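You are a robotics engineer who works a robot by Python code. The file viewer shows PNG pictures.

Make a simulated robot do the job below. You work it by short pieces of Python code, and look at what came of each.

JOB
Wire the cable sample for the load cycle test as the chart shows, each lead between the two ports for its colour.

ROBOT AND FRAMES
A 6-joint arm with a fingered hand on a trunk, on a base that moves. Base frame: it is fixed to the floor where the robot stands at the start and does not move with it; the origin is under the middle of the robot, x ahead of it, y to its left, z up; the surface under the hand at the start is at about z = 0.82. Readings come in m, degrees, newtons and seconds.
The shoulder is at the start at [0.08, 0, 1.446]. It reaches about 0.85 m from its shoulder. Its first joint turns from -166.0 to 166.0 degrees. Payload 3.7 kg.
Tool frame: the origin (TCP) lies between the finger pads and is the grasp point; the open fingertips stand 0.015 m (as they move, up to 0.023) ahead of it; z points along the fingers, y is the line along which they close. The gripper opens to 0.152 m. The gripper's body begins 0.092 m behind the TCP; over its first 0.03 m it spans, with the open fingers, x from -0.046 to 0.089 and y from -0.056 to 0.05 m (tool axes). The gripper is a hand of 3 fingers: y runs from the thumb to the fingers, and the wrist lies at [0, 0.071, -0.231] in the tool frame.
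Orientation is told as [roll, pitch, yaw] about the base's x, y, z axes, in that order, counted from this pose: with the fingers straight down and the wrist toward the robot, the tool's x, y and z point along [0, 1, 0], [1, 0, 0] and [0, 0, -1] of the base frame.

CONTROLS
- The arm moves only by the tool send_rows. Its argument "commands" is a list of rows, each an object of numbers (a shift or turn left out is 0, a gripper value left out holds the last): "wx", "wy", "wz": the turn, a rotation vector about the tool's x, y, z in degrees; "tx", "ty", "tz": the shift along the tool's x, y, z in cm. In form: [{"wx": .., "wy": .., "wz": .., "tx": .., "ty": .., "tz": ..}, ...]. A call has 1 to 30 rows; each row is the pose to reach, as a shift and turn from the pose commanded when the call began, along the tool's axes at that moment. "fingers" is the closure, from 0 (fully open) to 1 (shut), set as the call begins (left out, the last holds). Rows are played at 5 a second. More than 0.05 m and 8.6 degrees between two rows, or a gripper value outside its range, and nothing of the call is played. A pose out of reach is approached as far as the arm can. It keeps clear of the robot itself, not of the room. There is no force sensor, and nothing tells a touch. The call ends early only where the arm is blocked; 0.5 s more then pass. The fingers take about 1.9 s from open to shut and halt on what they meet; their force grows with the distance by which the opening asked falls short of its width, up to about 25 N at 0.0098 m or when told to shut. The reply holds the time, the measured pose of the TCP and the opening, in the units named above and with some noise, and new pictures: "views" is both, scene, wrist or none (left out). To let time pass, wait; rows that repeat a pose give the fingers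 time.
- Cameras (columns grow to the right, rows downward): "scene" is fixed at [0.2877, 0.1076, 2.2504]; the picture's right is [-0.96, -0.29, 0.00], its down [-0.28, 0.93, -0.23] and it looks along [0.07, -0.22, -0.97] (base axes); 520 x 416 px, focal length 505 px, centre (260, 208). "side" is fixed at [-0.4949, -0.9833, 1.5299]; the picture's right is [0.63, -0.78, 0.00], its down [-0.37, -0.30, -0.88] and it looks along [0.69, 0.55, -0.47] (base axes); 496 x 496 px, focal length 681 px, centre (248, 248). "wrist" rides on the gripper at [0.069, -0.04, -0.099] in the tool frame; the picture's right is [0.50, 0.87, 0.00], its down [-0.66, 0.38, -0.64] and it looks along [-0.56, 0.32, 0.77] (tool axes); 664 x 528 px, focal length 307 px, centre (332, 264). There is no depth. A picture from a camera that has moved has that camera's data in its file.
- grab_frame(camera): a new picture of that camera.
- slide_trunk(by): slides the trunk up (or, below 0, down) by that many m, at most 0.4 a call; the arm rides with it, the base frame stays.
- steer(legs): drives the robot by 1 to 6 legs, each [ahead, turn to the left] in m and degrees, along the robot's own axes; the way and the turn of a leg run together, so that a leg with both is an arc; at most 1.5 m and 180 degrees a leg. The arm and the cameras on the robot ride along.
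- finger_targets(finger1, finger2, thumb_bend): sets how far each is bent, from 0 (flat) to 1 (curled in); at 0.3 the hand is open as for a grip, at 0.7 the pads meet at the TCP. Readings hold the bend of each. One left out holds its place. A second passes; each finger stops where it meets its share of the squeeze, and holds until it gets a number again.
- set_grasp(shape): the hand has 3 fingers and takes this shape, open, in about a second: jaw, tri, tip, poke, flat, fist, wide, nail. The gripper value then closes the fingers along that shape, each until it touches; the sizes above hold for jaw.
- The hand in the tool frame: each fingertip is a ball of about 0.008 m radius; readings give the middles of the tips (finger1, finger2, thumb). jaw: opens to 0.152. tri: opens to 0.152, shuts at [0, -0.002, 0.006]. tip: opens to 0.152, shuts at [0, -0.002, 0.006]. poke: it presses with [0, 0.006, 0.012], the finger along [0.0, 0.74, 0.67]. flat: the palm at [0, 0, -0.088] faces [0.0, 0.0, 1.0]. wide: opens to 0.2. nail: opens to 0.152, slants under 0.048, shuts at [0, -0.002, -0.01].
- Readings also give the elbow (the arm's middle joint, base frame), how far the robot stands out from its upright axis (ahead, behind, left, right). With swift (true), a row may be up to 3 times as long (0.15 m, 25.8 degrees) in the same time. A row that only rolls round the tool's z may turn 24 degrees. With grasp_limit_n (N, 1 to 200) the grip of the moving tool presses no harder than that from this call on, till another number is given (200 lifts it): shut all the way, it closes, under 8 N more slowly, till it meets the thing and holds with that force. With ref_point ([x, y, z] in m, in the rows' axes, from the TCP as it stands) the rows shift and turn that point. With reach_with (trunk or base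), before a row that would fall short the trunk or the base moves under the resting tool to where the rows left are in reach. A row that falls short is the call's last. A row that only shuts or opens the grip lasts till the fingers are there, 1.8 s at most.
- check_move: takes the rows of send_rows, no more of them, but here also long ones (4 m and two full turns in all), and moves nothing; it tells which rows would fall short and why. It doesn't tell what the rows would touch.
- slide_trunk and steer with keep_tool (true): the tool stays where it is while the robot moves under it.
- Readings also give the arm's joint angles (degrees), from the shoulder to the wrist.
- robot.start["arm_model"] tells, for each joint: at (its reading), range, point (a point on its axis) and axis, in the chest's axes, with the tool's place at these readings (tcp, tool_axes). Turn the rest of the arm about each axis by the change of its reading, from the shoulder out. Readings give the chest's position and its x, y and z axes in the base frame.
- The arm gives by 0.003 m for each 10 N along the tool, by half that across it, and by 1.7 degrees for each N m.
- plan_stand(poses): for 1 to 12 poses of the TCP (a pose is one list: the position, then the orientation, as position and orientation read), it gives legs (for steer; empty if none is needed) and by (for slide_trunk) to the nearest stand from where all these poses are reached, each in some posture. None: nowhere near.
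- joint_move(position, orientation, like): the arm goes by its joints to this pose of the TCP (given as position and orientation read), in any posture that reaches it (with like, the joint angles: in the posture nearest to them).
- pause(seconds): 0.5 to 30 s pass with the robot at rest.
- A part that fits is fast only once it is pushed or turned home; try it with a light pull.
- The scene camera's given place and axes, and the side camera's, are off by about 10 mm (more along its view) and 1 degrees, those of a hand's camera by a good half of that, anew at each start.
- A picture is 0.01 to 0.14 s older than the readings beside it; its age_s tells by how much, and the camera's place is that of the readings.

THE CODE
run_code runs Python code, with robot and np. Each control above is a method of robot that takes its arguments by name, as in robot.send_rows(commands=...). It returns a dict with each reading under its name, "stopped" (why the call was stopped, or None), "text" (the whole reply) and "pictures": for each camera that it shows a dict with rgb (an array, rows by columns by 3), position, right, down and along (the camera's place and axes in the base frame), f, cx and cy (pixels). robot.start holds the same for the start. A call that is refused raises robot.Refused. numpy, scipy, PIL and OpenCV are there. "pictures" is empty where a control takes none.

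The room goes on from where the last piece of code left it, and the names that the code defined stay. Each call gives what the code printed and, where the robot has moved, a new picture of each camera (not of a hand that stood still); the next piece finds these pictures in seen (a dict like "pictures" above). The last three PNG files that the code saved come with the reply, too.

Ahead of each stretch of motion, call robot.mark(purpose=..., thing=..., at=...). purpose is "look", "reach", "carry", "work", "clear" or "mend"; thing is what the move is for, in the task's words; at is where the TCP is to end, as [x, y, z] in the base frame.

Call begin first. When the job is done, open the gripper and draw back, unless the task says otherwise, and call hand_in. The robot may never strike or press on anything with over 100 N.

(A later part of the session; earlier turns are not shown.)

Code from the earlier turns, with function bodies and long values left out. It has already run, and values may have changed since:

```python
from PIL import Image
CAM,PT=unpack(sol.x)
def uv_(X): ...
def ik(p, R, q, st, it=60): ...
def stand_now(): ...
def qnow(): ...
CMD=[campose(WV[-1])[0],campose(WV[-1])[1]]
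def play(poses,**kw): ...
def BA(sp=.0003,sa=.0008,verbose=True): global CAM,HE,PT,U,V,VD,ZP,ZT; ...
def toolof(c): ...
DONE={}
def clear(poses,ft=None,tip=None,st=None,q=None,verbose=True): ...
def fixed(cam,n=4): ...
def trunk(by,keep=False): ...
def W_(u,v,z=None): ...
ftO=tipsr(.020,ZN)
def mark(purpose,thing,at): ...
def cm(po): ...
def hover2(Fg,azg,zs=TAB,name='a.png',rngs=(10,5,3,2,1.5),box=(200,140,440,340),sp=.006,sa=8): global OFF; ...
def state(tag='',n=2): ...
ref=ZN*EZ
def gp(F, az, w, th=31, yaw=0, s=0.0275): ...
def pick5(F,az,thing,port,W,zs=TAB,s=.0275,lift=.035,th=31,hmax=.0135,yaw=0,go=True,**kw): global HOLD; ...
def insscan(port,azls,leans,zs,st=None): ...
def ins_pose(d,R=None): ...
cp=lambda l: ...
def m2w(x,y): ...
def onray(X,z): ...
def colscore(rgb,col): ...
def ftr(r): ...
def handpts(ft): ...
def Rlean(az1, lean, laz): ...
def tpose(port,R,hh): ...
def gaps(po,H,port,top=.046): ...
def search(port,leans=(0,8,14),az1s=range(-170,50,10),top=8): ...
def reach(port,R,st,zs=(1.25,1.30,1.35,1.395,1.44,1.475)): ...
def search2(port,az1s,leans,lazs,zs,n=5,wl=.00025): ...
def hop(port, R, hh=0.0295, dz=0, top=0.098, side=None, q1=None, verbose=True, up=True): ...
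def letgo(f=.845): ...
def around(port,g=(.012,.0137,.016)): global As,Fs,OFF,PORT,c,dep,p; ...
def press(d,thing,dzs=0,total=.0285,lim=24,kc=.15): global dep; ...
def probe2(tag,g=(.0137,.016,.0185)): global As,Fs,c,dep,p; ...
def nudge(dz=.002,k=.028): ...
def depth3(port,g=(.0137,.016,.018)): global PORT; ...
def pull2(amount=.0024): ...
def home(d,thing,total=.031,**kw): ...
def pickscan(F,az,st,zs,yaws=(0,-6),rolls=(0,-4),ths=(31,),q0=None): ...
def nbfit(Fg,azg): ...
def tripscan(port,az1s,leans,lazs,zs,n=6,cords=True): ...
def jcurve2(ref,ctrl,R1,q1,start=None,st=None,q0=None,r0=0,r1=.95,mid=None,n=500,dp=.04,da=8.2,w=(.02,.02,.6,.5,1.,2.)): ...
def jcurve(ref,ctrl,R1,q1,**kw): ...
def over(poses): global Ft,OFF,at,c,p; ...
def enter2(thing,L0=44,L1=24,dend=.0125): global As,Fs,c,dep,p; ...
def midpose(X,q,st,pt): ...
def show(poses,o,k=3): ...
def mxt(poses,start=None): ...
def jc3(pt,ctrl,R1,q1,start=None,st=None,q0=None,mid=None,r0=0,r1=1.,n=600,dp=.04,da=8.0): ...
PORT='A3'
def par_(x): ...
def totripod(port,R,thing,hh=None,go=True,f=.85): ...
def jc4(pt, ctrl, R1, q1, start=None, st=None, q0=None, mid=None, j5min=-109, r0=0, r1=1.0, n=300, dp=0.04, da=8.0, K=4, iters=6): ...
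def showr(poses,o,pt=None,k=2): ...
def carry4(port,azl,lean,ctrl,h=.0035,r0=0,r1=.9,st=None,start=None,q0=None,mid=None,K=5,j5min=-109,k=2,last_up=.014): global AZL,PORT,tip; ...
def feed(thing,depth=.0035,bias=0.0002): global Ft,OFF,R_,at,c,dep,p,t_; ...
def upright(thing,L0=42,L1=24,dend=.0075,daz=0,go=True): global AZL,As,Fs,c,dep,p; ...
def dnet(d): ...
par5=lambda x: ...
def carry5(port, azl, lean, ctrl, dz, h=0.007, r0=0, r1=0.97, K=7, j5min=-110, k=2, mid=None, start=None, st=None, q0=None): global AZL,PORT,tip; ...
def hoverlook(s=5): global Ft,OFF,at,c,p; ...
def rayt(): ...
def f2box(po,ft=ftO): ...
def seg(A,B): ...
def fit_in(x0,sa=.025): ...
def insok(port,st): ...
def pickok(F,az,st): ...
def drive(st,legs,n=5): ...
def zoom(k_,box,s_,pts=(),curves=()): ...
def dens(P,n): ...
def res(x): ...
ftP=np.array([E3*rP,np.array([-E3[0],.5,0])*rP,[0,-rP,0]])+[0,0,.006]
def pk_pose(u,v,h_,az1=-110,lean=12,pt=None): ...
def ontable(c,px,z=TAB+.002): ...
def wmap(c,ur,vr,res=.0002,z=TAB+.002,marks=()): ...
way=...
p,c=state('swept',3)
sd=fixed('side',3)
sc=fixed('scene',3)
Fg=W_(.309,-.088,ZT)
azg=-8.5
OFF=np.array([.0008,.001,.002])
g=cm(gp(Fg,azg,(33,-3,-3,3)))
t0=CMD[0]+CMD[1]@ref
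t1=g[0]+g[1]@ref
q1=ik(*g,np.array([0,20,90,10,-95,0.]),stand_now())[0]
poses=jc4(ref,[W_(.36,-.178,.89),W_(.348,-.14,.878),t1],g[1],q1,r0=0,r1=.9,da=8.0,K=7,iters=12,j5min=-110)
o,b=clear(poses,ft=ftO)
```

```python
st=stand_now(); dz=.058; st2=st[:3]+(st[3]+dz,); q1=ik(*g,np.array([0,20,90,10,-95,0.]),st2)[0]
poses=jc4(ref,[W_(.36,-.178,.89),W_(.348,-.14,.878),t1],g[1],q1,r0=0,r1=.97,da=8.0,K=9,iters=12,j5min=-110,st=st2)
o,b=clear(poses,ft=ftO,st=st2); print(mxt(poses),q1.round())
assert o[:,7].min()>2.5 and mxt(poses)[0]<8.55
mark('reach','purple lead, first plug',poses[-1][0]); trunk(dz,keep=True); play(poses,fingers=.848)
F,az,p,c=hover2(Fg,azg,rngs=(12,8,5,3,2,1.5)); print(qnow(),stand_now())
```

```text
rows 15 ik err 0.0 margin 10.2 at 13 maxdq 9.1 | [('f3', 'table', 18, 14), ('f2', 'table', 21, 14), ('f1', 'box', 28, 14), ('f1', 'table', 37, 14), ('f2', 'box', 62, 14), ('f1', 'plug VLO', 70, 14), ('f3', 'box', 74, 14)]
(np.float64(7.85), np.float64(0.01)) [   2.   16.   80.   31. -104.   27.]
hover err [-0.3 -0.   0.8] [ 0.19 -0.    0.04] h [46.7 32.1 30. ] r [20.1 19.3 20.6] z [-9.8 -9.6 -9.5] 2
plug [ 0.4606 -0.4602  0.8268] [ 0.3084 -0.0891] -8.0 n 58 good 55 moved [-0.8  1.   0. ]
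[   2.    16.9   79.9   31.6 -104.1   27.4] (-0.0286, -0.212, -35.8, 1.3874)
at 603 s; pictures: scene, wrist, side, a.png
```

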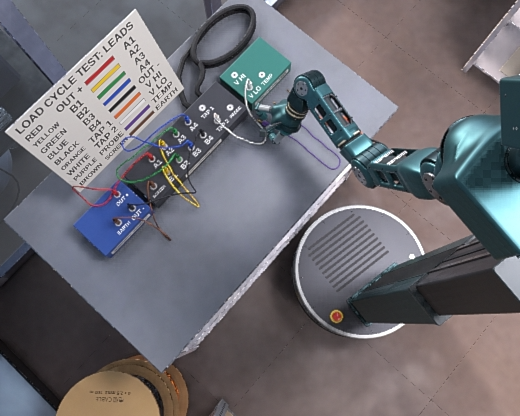

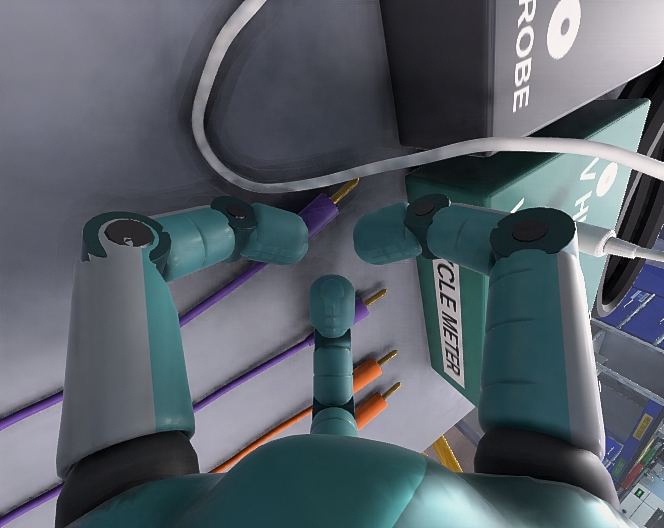

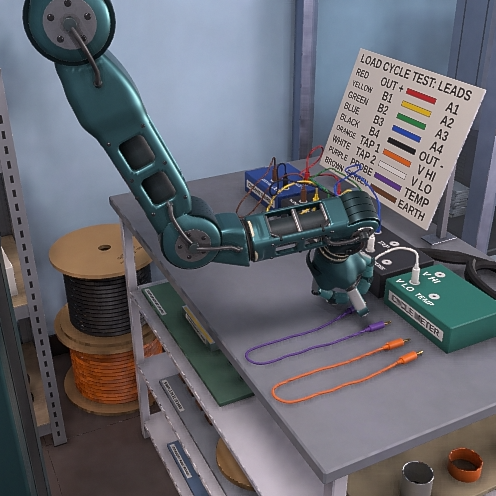

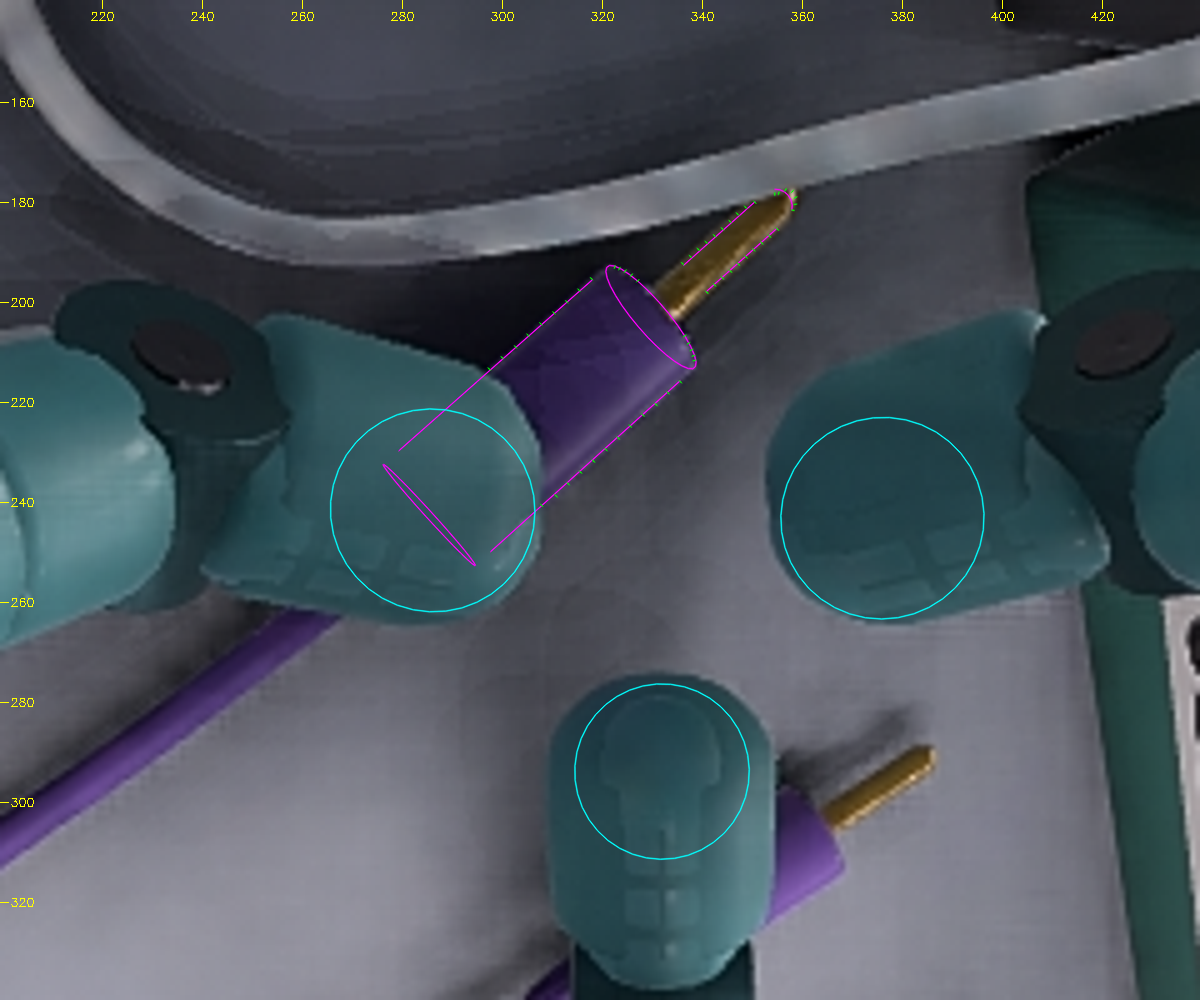

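```python
W=[(23,-3.5,-3,2),(16,-2.5,-2,1),(12.3,-1,-1),(10.5,0,0)]
Ft,at=pick5(F,az,'purple lead, first plug','PROBE',W,lift=.03,s=.027)
```

```text
rows 4 ik err 0.0 margin 12.5 at 0 maxdq 2.5 | [('f3', 'table', -3, 3), ('f2', 'table', -2, 3), ('f1', 'table', 15, 3), ('f1', 'box', 25, 2), ('palm', 'table', 56, 3), ('f2', 'box', 59, 2), ('f1', 'plug VLO', 68, 3)]
down err [0.3 0.4 1.5] [0.02 0.03 0.06] h [26.  10.7 10.3] r [20.1 19.3 20.6] z [-9.8 -9.6 -9.5] 3
down phi 59.0 yaw -1.2 s 24.8 d 4.2 lat 1.5 58
shift -2.7 -1.5
shut err [0.4 0.1 2.3] [-0.07  0.05  0.02] h [22.6 10.5 11. ] r [12.1 14.6 15.3] z [-12.   -9.5 -10.1] 4
shut phi 59.0 yaw 0.9 s 26.0 d 4.5 lat 0.5
lift err [ 0.4 -0.   1. ] [-0.1   0.06  0.07] h [50.6 39.3 39.8] r [11.8 14.6 15.3] z [-11.3  -9.5 -10.1] 2
hand F [12.6  0.2  7.7] tip [28.3  0.4 17.8] n 50 good 39
lift phi 57.1 yaw 0.5 s 26.1 d 3.9 lat 0.4
at 607 s; pictures: scene, wrist, side, a.png
```

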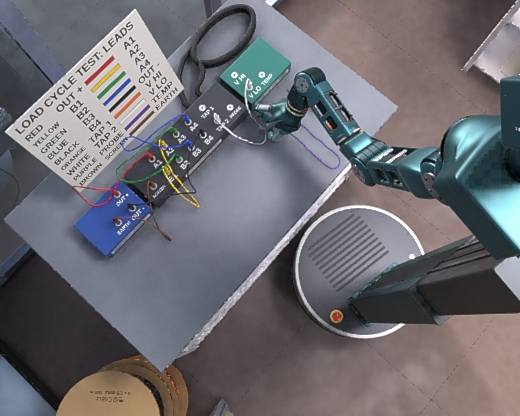

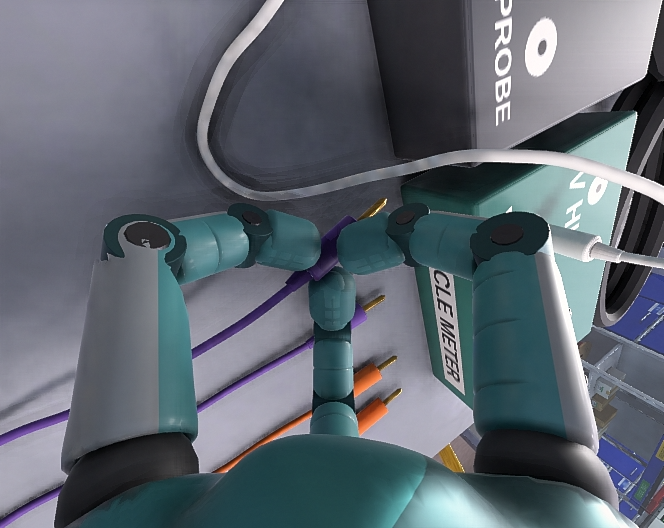

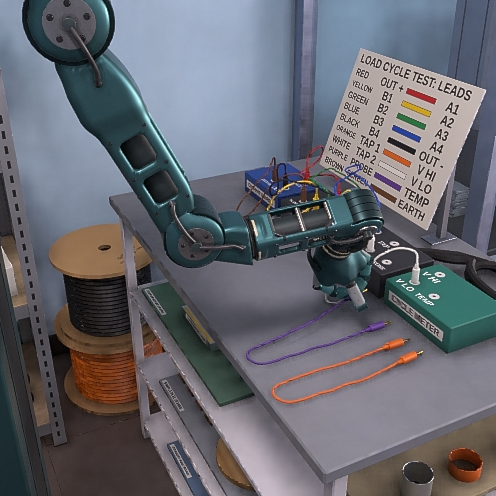

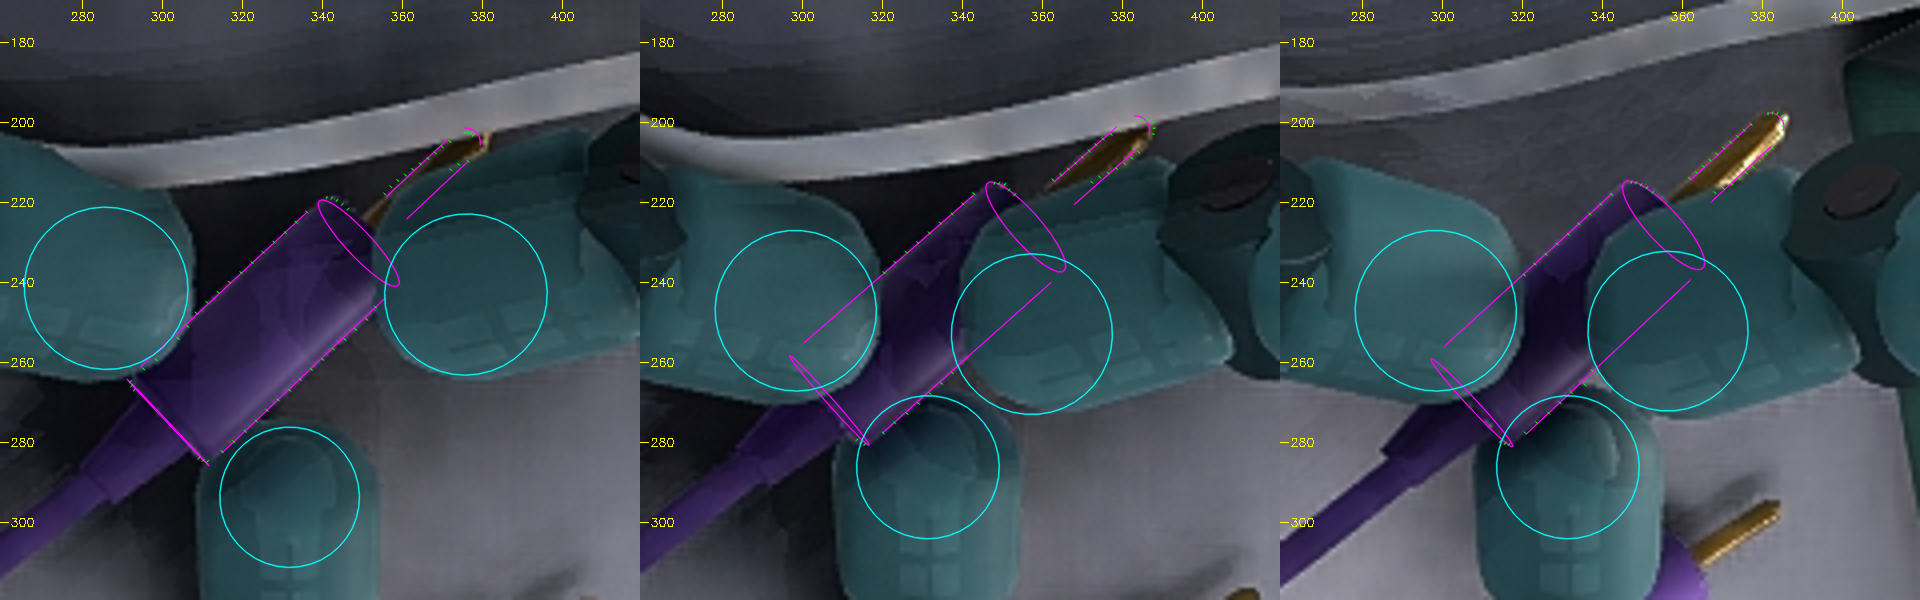

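```python
z0=stand_now()[3]
insscan('PROBE',(-120,-125,-130,-135,-140),(42,),(z0,1.42))
tripscan('PROBE',range(-150,-70,7),(0,3),(-180,-122),(1.35,z0,1.42),n=8,cords=False)
poses,o=carry4('PROBE',-131,42,[W_(.308,-.095,.915),W_(.292,-.118,.98),W_(.262,-.08,.995),W_(.259,-.025,.95)],r0=0,r1=.92,K=13,h=.005,j5min=-110)
```

```text
1.387 42 -120: ok j3 31 j6 138 pl -6 f1 ch 100 | -125: ok j3 43 j6 145 pl -1 f1 ch 102 | -130: ok j3 51 j6 151 pl 5 f1 ch 105 | -135: ok j3 57 j6 158 pl 12 f1 ch 106 | -140: ok j3 63 j6 166 pl 18 f1 ch 107
1.42 42 -120: XX j3 -14 j6 106 pl -6 f1 ch 100 | -125: ok j3 19 j6 137 pl -1 f1 ch 102 | -130: ok j3 37 j6 144 pl 5 f1 ch 105 | -135: ok j3 46 j6 152 pl 12 f1 ch 106 | -140: ok j3 52 j6 160 pl 18 f1 ch 107
PROBE (1.35, 1.3874, 1.42)
   7.0 (-129, 0, 0, 16, 'VLO', 185, 'A2', 80) [4, 5, 6]
   7.0 (-122, 0, 0, 12, 'VLO', 178, 'A2', 80) [11, 13, 15]
   7.0 (-115, 0, 0, 10, 'VLO', 172, 'A2', 81) [19, 21, 23]
   7.0 (-108, 0, 0, 11, 'VLO', 166, 'A2', 83) [26, 29, 21]
   7.0 (-101, 0, 0, 15, 'VLO', 160, 'A2', 87) [32, 30, 16]
   7.0 (-94, 0, 0, 19, 'TAP2', 156, 'A2', 80) [30, 26, 10]
   7.0 (-87, 0, 0, 14, 'TAP2', 152, 'A2', 73) [28, 21, -99]
   7.0 (-80, 0, 0, 9, 'TAP2', 150, 'A2', 67) [25, 14, -99]
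rows 19 ik err 0.0 margin 5.3 at 4 maxdq 12.3 | [('tip', 'box', 3, 18), ('f1', 'plug VLO', 12, 18), ('f1', 'box', 16, 18), ('f2', 'plug TAP2', 29, 18), ('palm', 'plug VLO', 36, 18), ('f3', 'plug TAP2', 39, 18), ('f2', 'box', 39, 18)]
(np.float64(8.03), np.float64(0.034)) (11, 'f1', 'VLO', 18)
[ 0.305 -0.079] 0.872 plug az -12.0 el -2.0 [   3.   15.   87.   36. -108.   34.]
[ 0.302 -0.099] 0.929 plug az -28.0 el -2.0 [   1.   10.  106.   43. -109.   58.]
[ 0.291 -0.106] 0.966 plug az -40.0 el -9.0 [  -1.   12.  113.   47. -110.   82.]
[ 0.279 -0.099] 0.983 plug az -52.0 el -17.0 [  -4.   16.  113.   48. -105.  102.]
[ 0.269 -0.083] 0.986 plug az -64.0 el -26.0 [ -5.  19. 109.  47. -98. 116.]
[ 0.263 -0.064] 0.979 plug az -75.0 el -36.0 [ -5.  22. 102.  47. -89. 127.]
[ 0.261 -0.043] 0.962 plug az -86.0 el -46.0 [ -3.  24.  93.  49. -79. 136.]
[ 0.261 -0.024] 0.938 plug az -98.0 el -58.0 [ -1.  26.  81.  52. -69. 142.]
[ 0.263 -0.009] 0.911 plug az -116.0 el -70.0 [  1.  29.  68.  59. -59. 145.]
[0.265 0.   ] 0.88 plug az -132.0 el -75.0 [  2.  31.  55.  67. -52. 140.]
at 607 s; pictures: none, as the robot has not moved
```

```python
poses,o=carry4('PROBE',-135,42,[W_(.308,-.095,.915),W_(.292,-.118,.98),W_(.262,-.08,.995),W_(.259,-.025,.95)],r0=0,r1=.92,K=13,h=.005,j5min=-110,k=30)
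assert o[:,7].min()>2.5 and mxt(poses)[0]<8.55
mark('carry','purple lead, first plug to PROBE',poses[-1][0]); over(poses)
```

```text
rows 20 ik err 0.0 margin 5.1 at 4 maxdq 12.0 | [('tip', 'box', 3, 19), ('f1', 'plug VLO', 16, 19), ('f1', 'box', 16, 19), ('f2', 'plug TAP2', 28, 19), ('palm', 'plug VLO', 38, 19), ('f2', 'box', 39, 19), ('f3', 'box', 40, 19)]
(np.float64(7.84), np.float64(0.033)) (15, 'f1', 'VLO', 19)
[ 0.305 -0.079] 0.872 plug az -13.0 el -2.0 [   2.   15.   87.   36. -108.   34.]
over err [0.7 0.7 2.7] [ 0.12  0.04 -0.04] h [ 96.9 106.7 107.4] r [10.  14.6 14. ] z [-11.9  -9.5  -9.8] 5
hand F [12.5 -0.3  8.6] tip [28.  -0.6 19.1] n 50 good 43
tip-hole mm [2.4 0.9 6.2] axis [-0.158 -0.181 -0.971] [('TAP2', 25), ('PROBE', 52), ('A4', 30), ('TAP1', 60), ('VLO', 22)] [0.1 0.1 0.3]
phi 55.9 yaw -0.8 s 26.9 d 3.8 lat -0.5
at 611 s; pictures: scene, wrist, side, a.png
```

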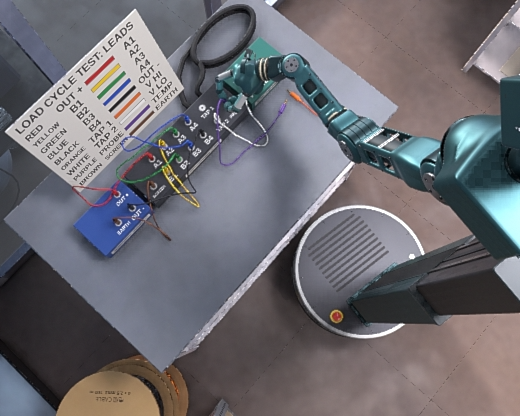

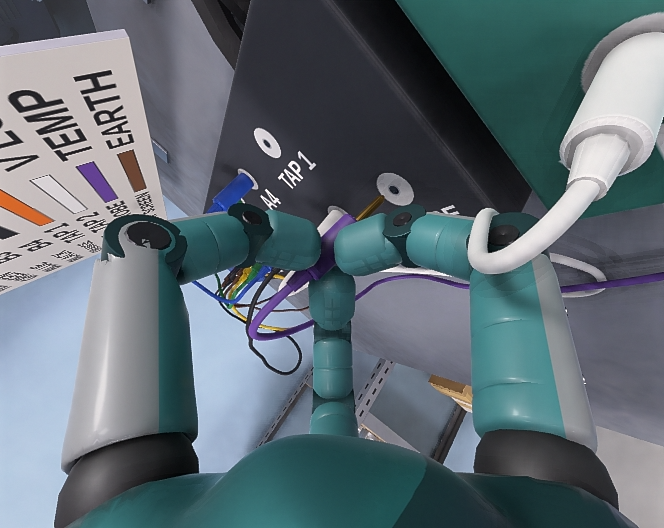

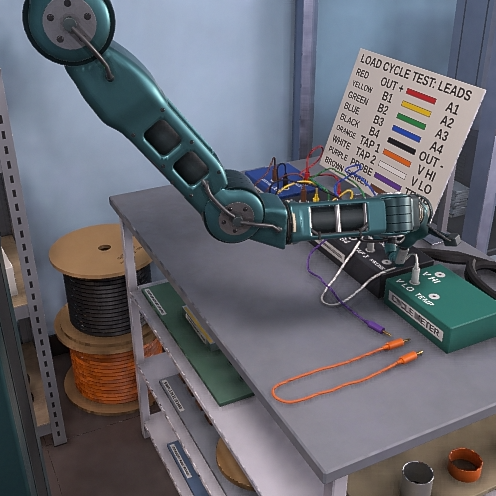

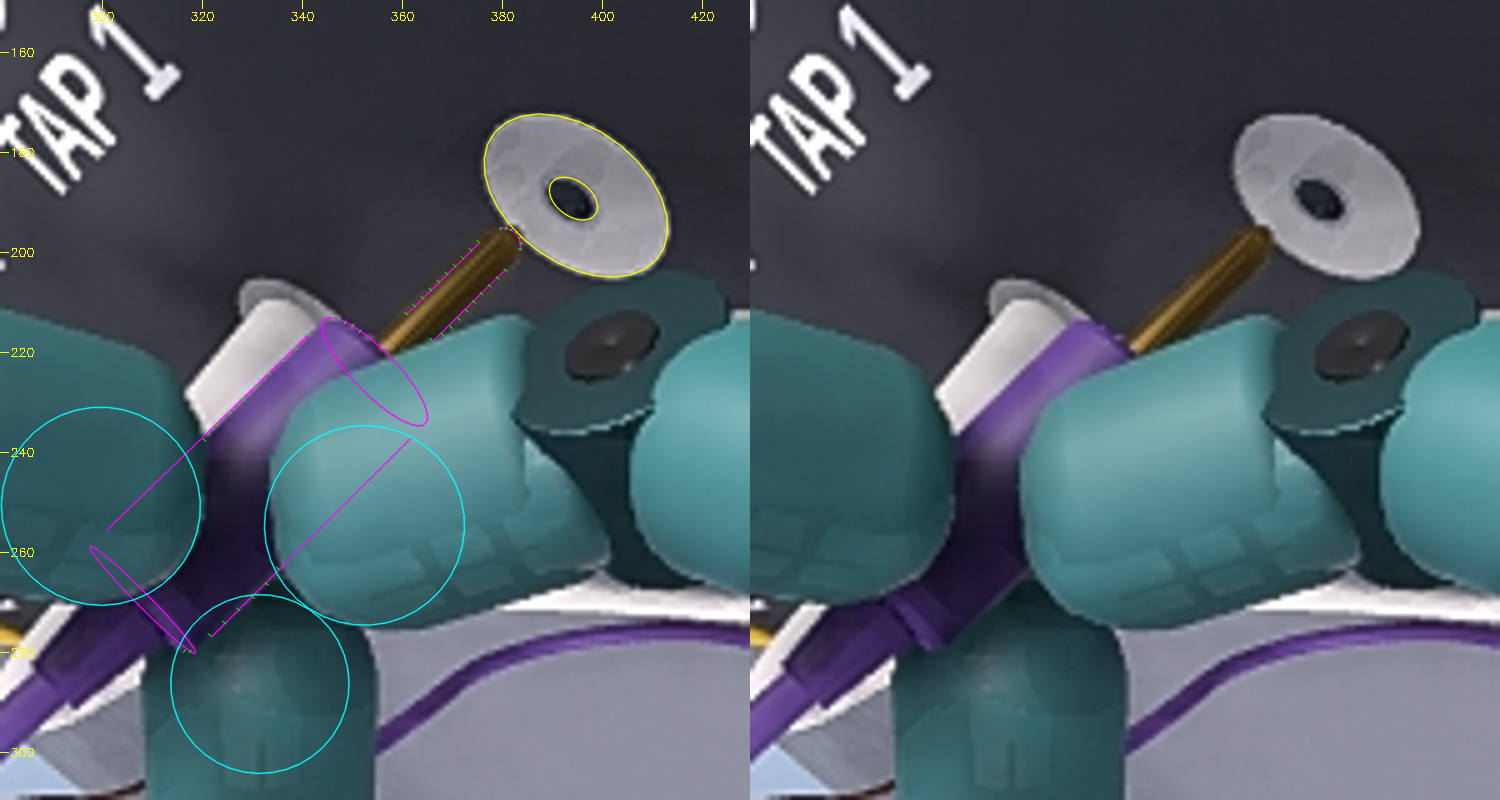

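```python
feed('purple lead, first plug into PROBE')
```

```text
fed err [0.7 1.4 2.1] [-0.06 -0.01 -0.06] h [86.6 96.4 97.1] r [10.  14.3 14. ] z [-11.9  -9.8  -9.8] 5
expected tip [-0.3  0.2 -4.1]
depth 3.7 axis [-0.156 -0.186 -0.97 ] off [ 0.3 -0. ] 39
phi 56.0 yaw -0.9 s 26.5 d 3.3 lat -0.9 slid 0.4
at 612 s; pictures: scene, wrist, side, a.png
```

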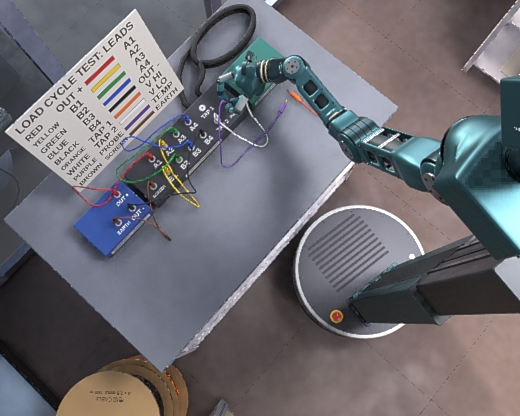

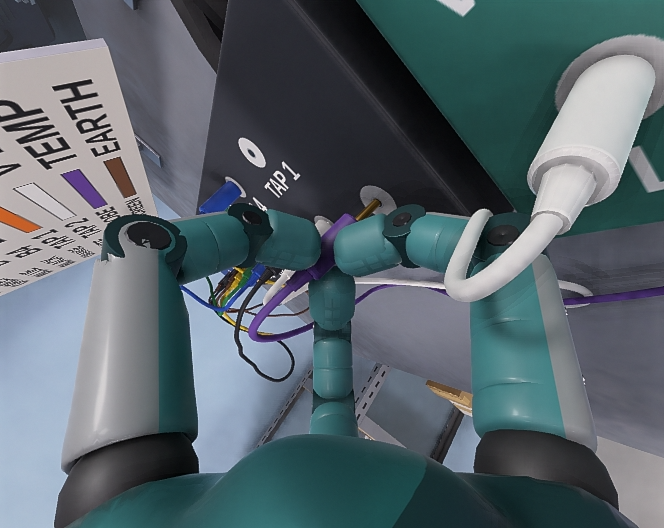

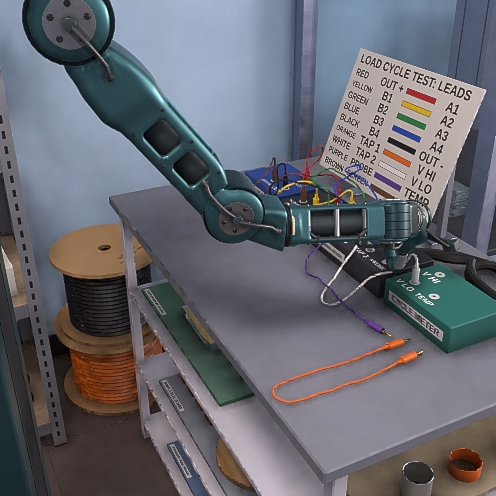

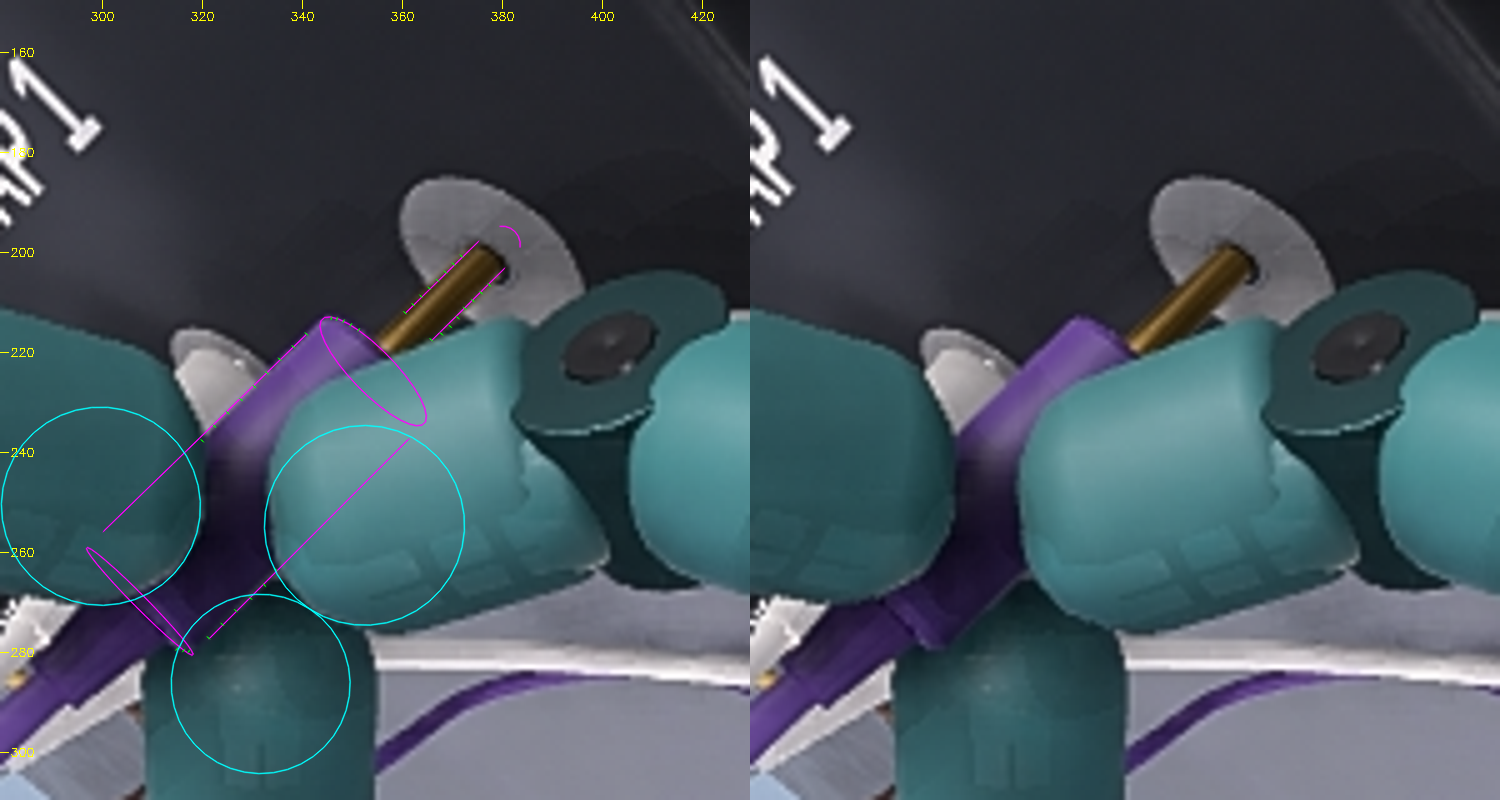

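```python
upright('purple lead, first plug into PROBE',daz=3)
for R in (Rlean(-128,3,-128),Rlean(-124,2,-128)):
    try: totripod('PROBE',R,'',go=False)
    except AssertionError: print('no')
```

```text
rows 6 ik err 0.0 margin 16.8 at 5 maxdq 6.0 | [('f1', 'box', 9, 0), ('f1', 'plug VLO', 10, 4), ('f2', 'plug TAP2', 28, 0), ('f2', 'box', 28, 5), ('f3', 'box', 29, 5), ('palm', 'plug VLO', 30, 0), ('f3', 'plug TAP2', 39, 0)]
(10, 'f1', 'VLO', 4) (np.float64(4.24), np.float64(0.004)) [143. 145. 147. 150. 153. 155.]
in err [0.2 1.1 2. ] [ 0.4  -0.2  -0.26] h [89.1 94.3 94.4] r [10.  14.2 15.4] z [-11.9  -9.8  -9.6] 6
DEPTH 6.0 front,rear [(5.9, 10), (6.9, 6)] | phi 23.2 yaw -0.9 s 26.0 d 2.6 lat 0.3
tilt [1.4 0.4]
margin 10.2 j3 63.0 plugs [(10, 'VLO'), (10, 'VLO'), (11, 'VLO'), (17, 'VLO'), (21, 'VLO')] chart 86 own [2.2 2.3 3.2 4.7 5.5]
margin 15.0 j3 62.0 plugs [(10, 'VLO'), (9, 'VLO'), (10, 'VLO'), (16, 'VLO'), (20, 'VLO')] chart 86 own [2.2 2.2 3.  4.6 5.6]
at 614 s; pictures: scene, wrist, side, a.png
```

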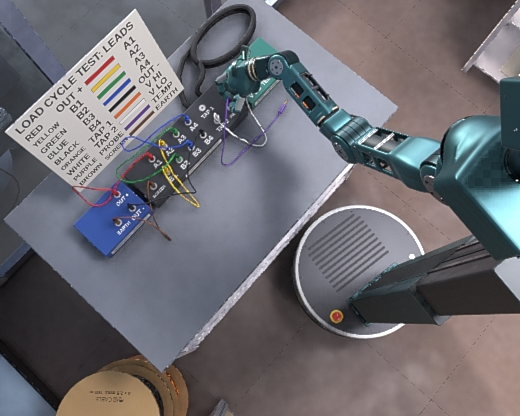

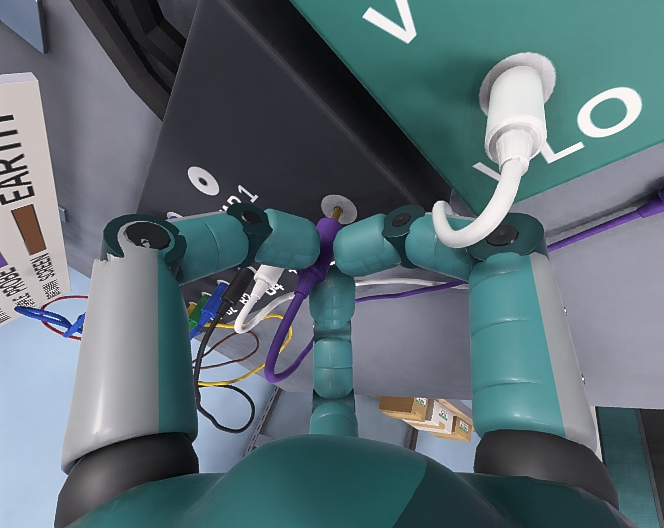

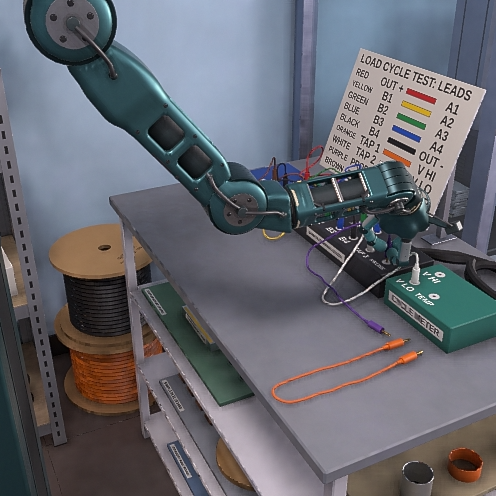

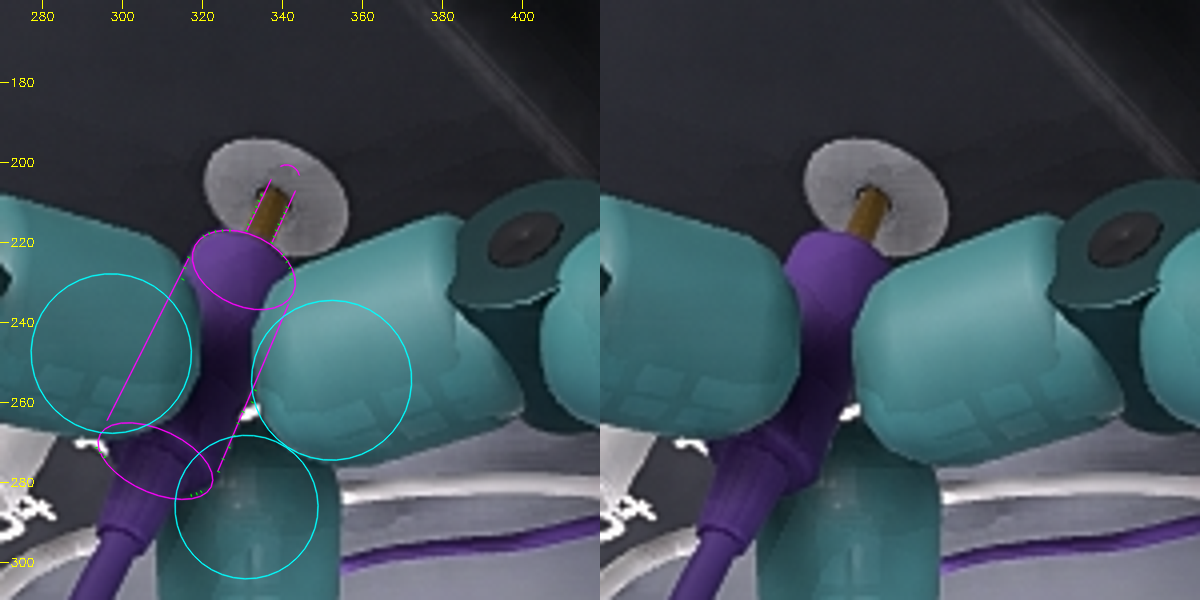

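```python
d=totripod('PROBE',Rlean(-127,3,-128),'purple lead, plug in PROBE'); t_,R_=toolof(c); d0=(PT[PORT]-(t_+R_@ref))*[1,1,0]; print(dnet(d),d0)
```

```text
margin 11.5 j3 63.0 plugs [(10, 'VLO'), (10, 'VLO'), (11, 'VLO'), (16, 'VLO'), (20, 'VLO')] chart 86 own [2.2 2.3 3.1 4.7 5.5]
around err [0.5 0.9 1.8] [-0.25  0.09 -0.05] h [92.4 93.3 94. ] r [20.8 19.7 19.8] z [-10.2  -9.7 -10.3] 6
depth 4.7 tilt [ 0.5 -2. ] n 58 shift [-0.2  1.8] s 23.5 [('B3', 17), ('B4', 42), ('TAP2', 23), ('PROBE', 47), ('TAP1', 40), ('VLO', 44)]
[0.0001 0.0007 0.    ] [ 0.0001  0.0004 -0.    ]
at 616 s; pictures: scene, wrist, side, a.png
```

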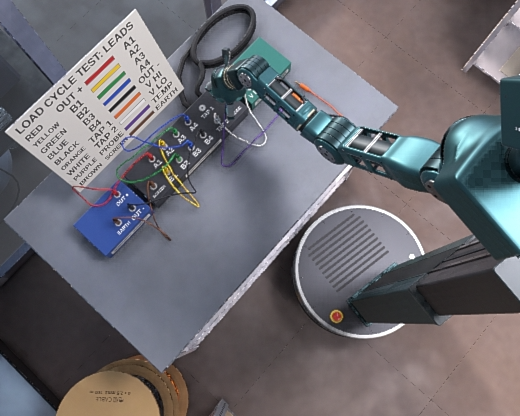

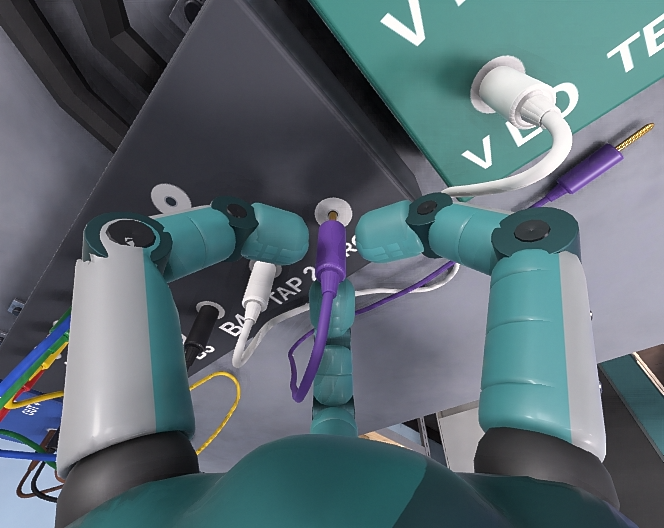

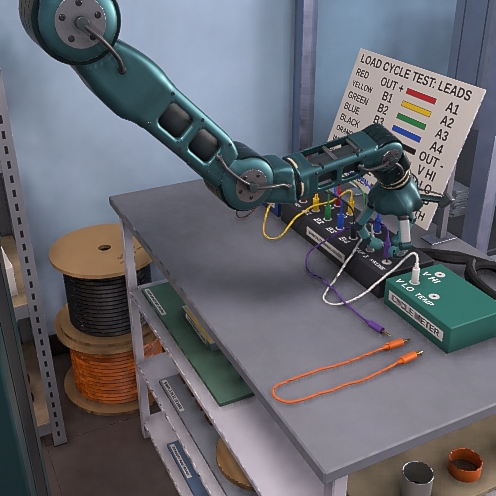

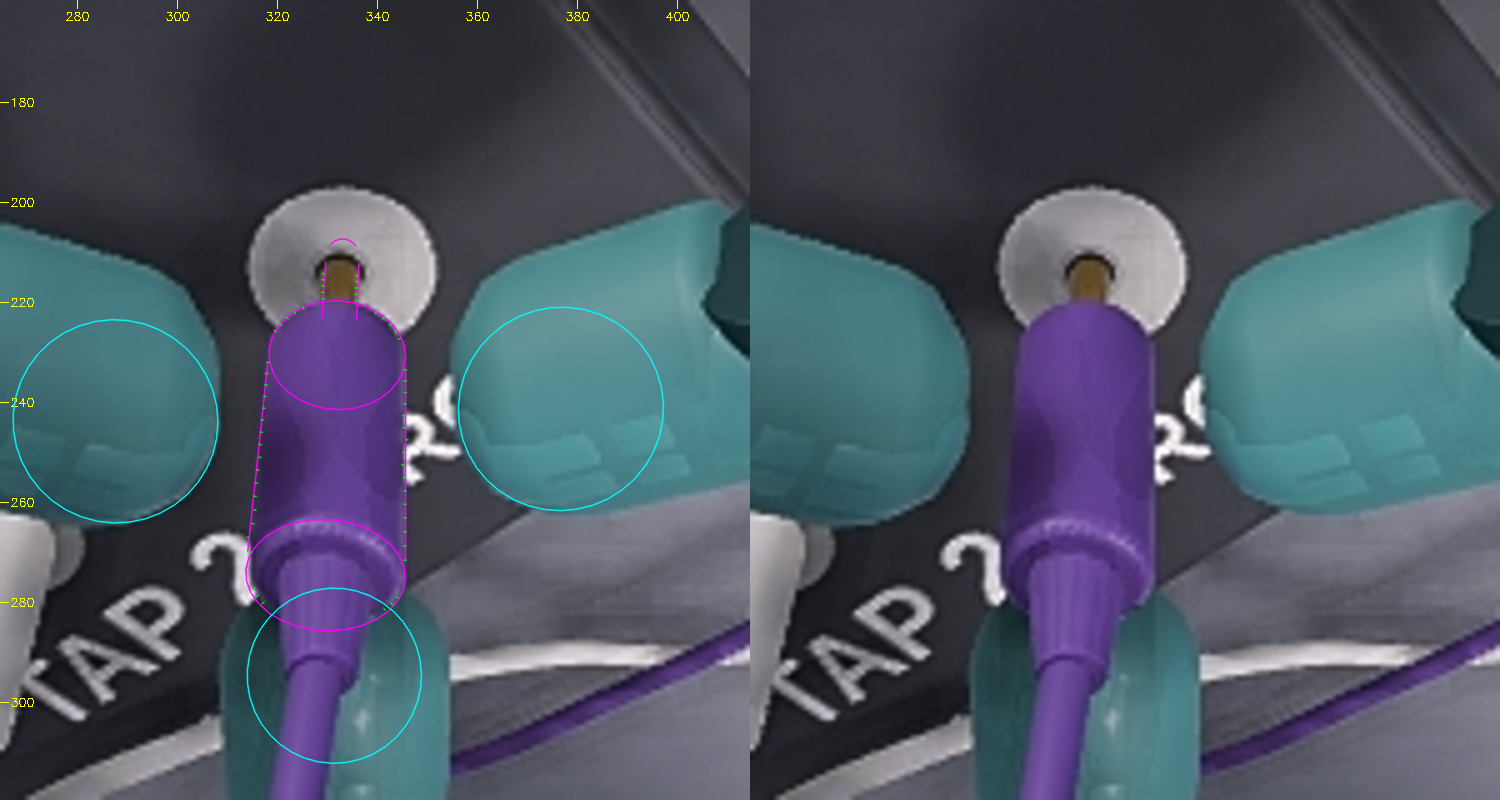

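```python
ok=home(dnet(d),'purple lead, plug in PROBE',total=.031,dzs=.0007); print(ok)
if ok: DONE['PROBE']='purple'
sd=fixed('side',4); sc=fixed('scene',4); Image.fromarray(np.hstack([wmap(k_,(.22,.5),(-.22,-.03),res=.00045,z=ZT) for k_ in (c,sd,sc)])).save('b.png')
```

```text
press hand z 889.0 lag [ 1.  -1.5 11.1] depth 18.2 tilt [-0.8  0.9] s [22.6 24.1 24.7] dist [12.3 12.8 11.3] 18
hand sank 14.5
pull hand z 889.6 lag [-0.1 -0.3 -2.7] depth 18.0 tilt [-0.4  0.9] s [22.1 23.2 24.9] dist [13.  12.4 11.4] 20
hand rose 0.6
free hand z 890.0 lag [-0.1 -0.4  0.4] depth 18.0 tilt [0.3 1. ] s [23.3 24.2 24.4] dist [16.7 18.8 16.5] 48
('PROBE', 18.0, [(17.8, 8), (18.3, 6)])
True
at 621 s; pictures: scene, wrist, side, a.png, b.png
```

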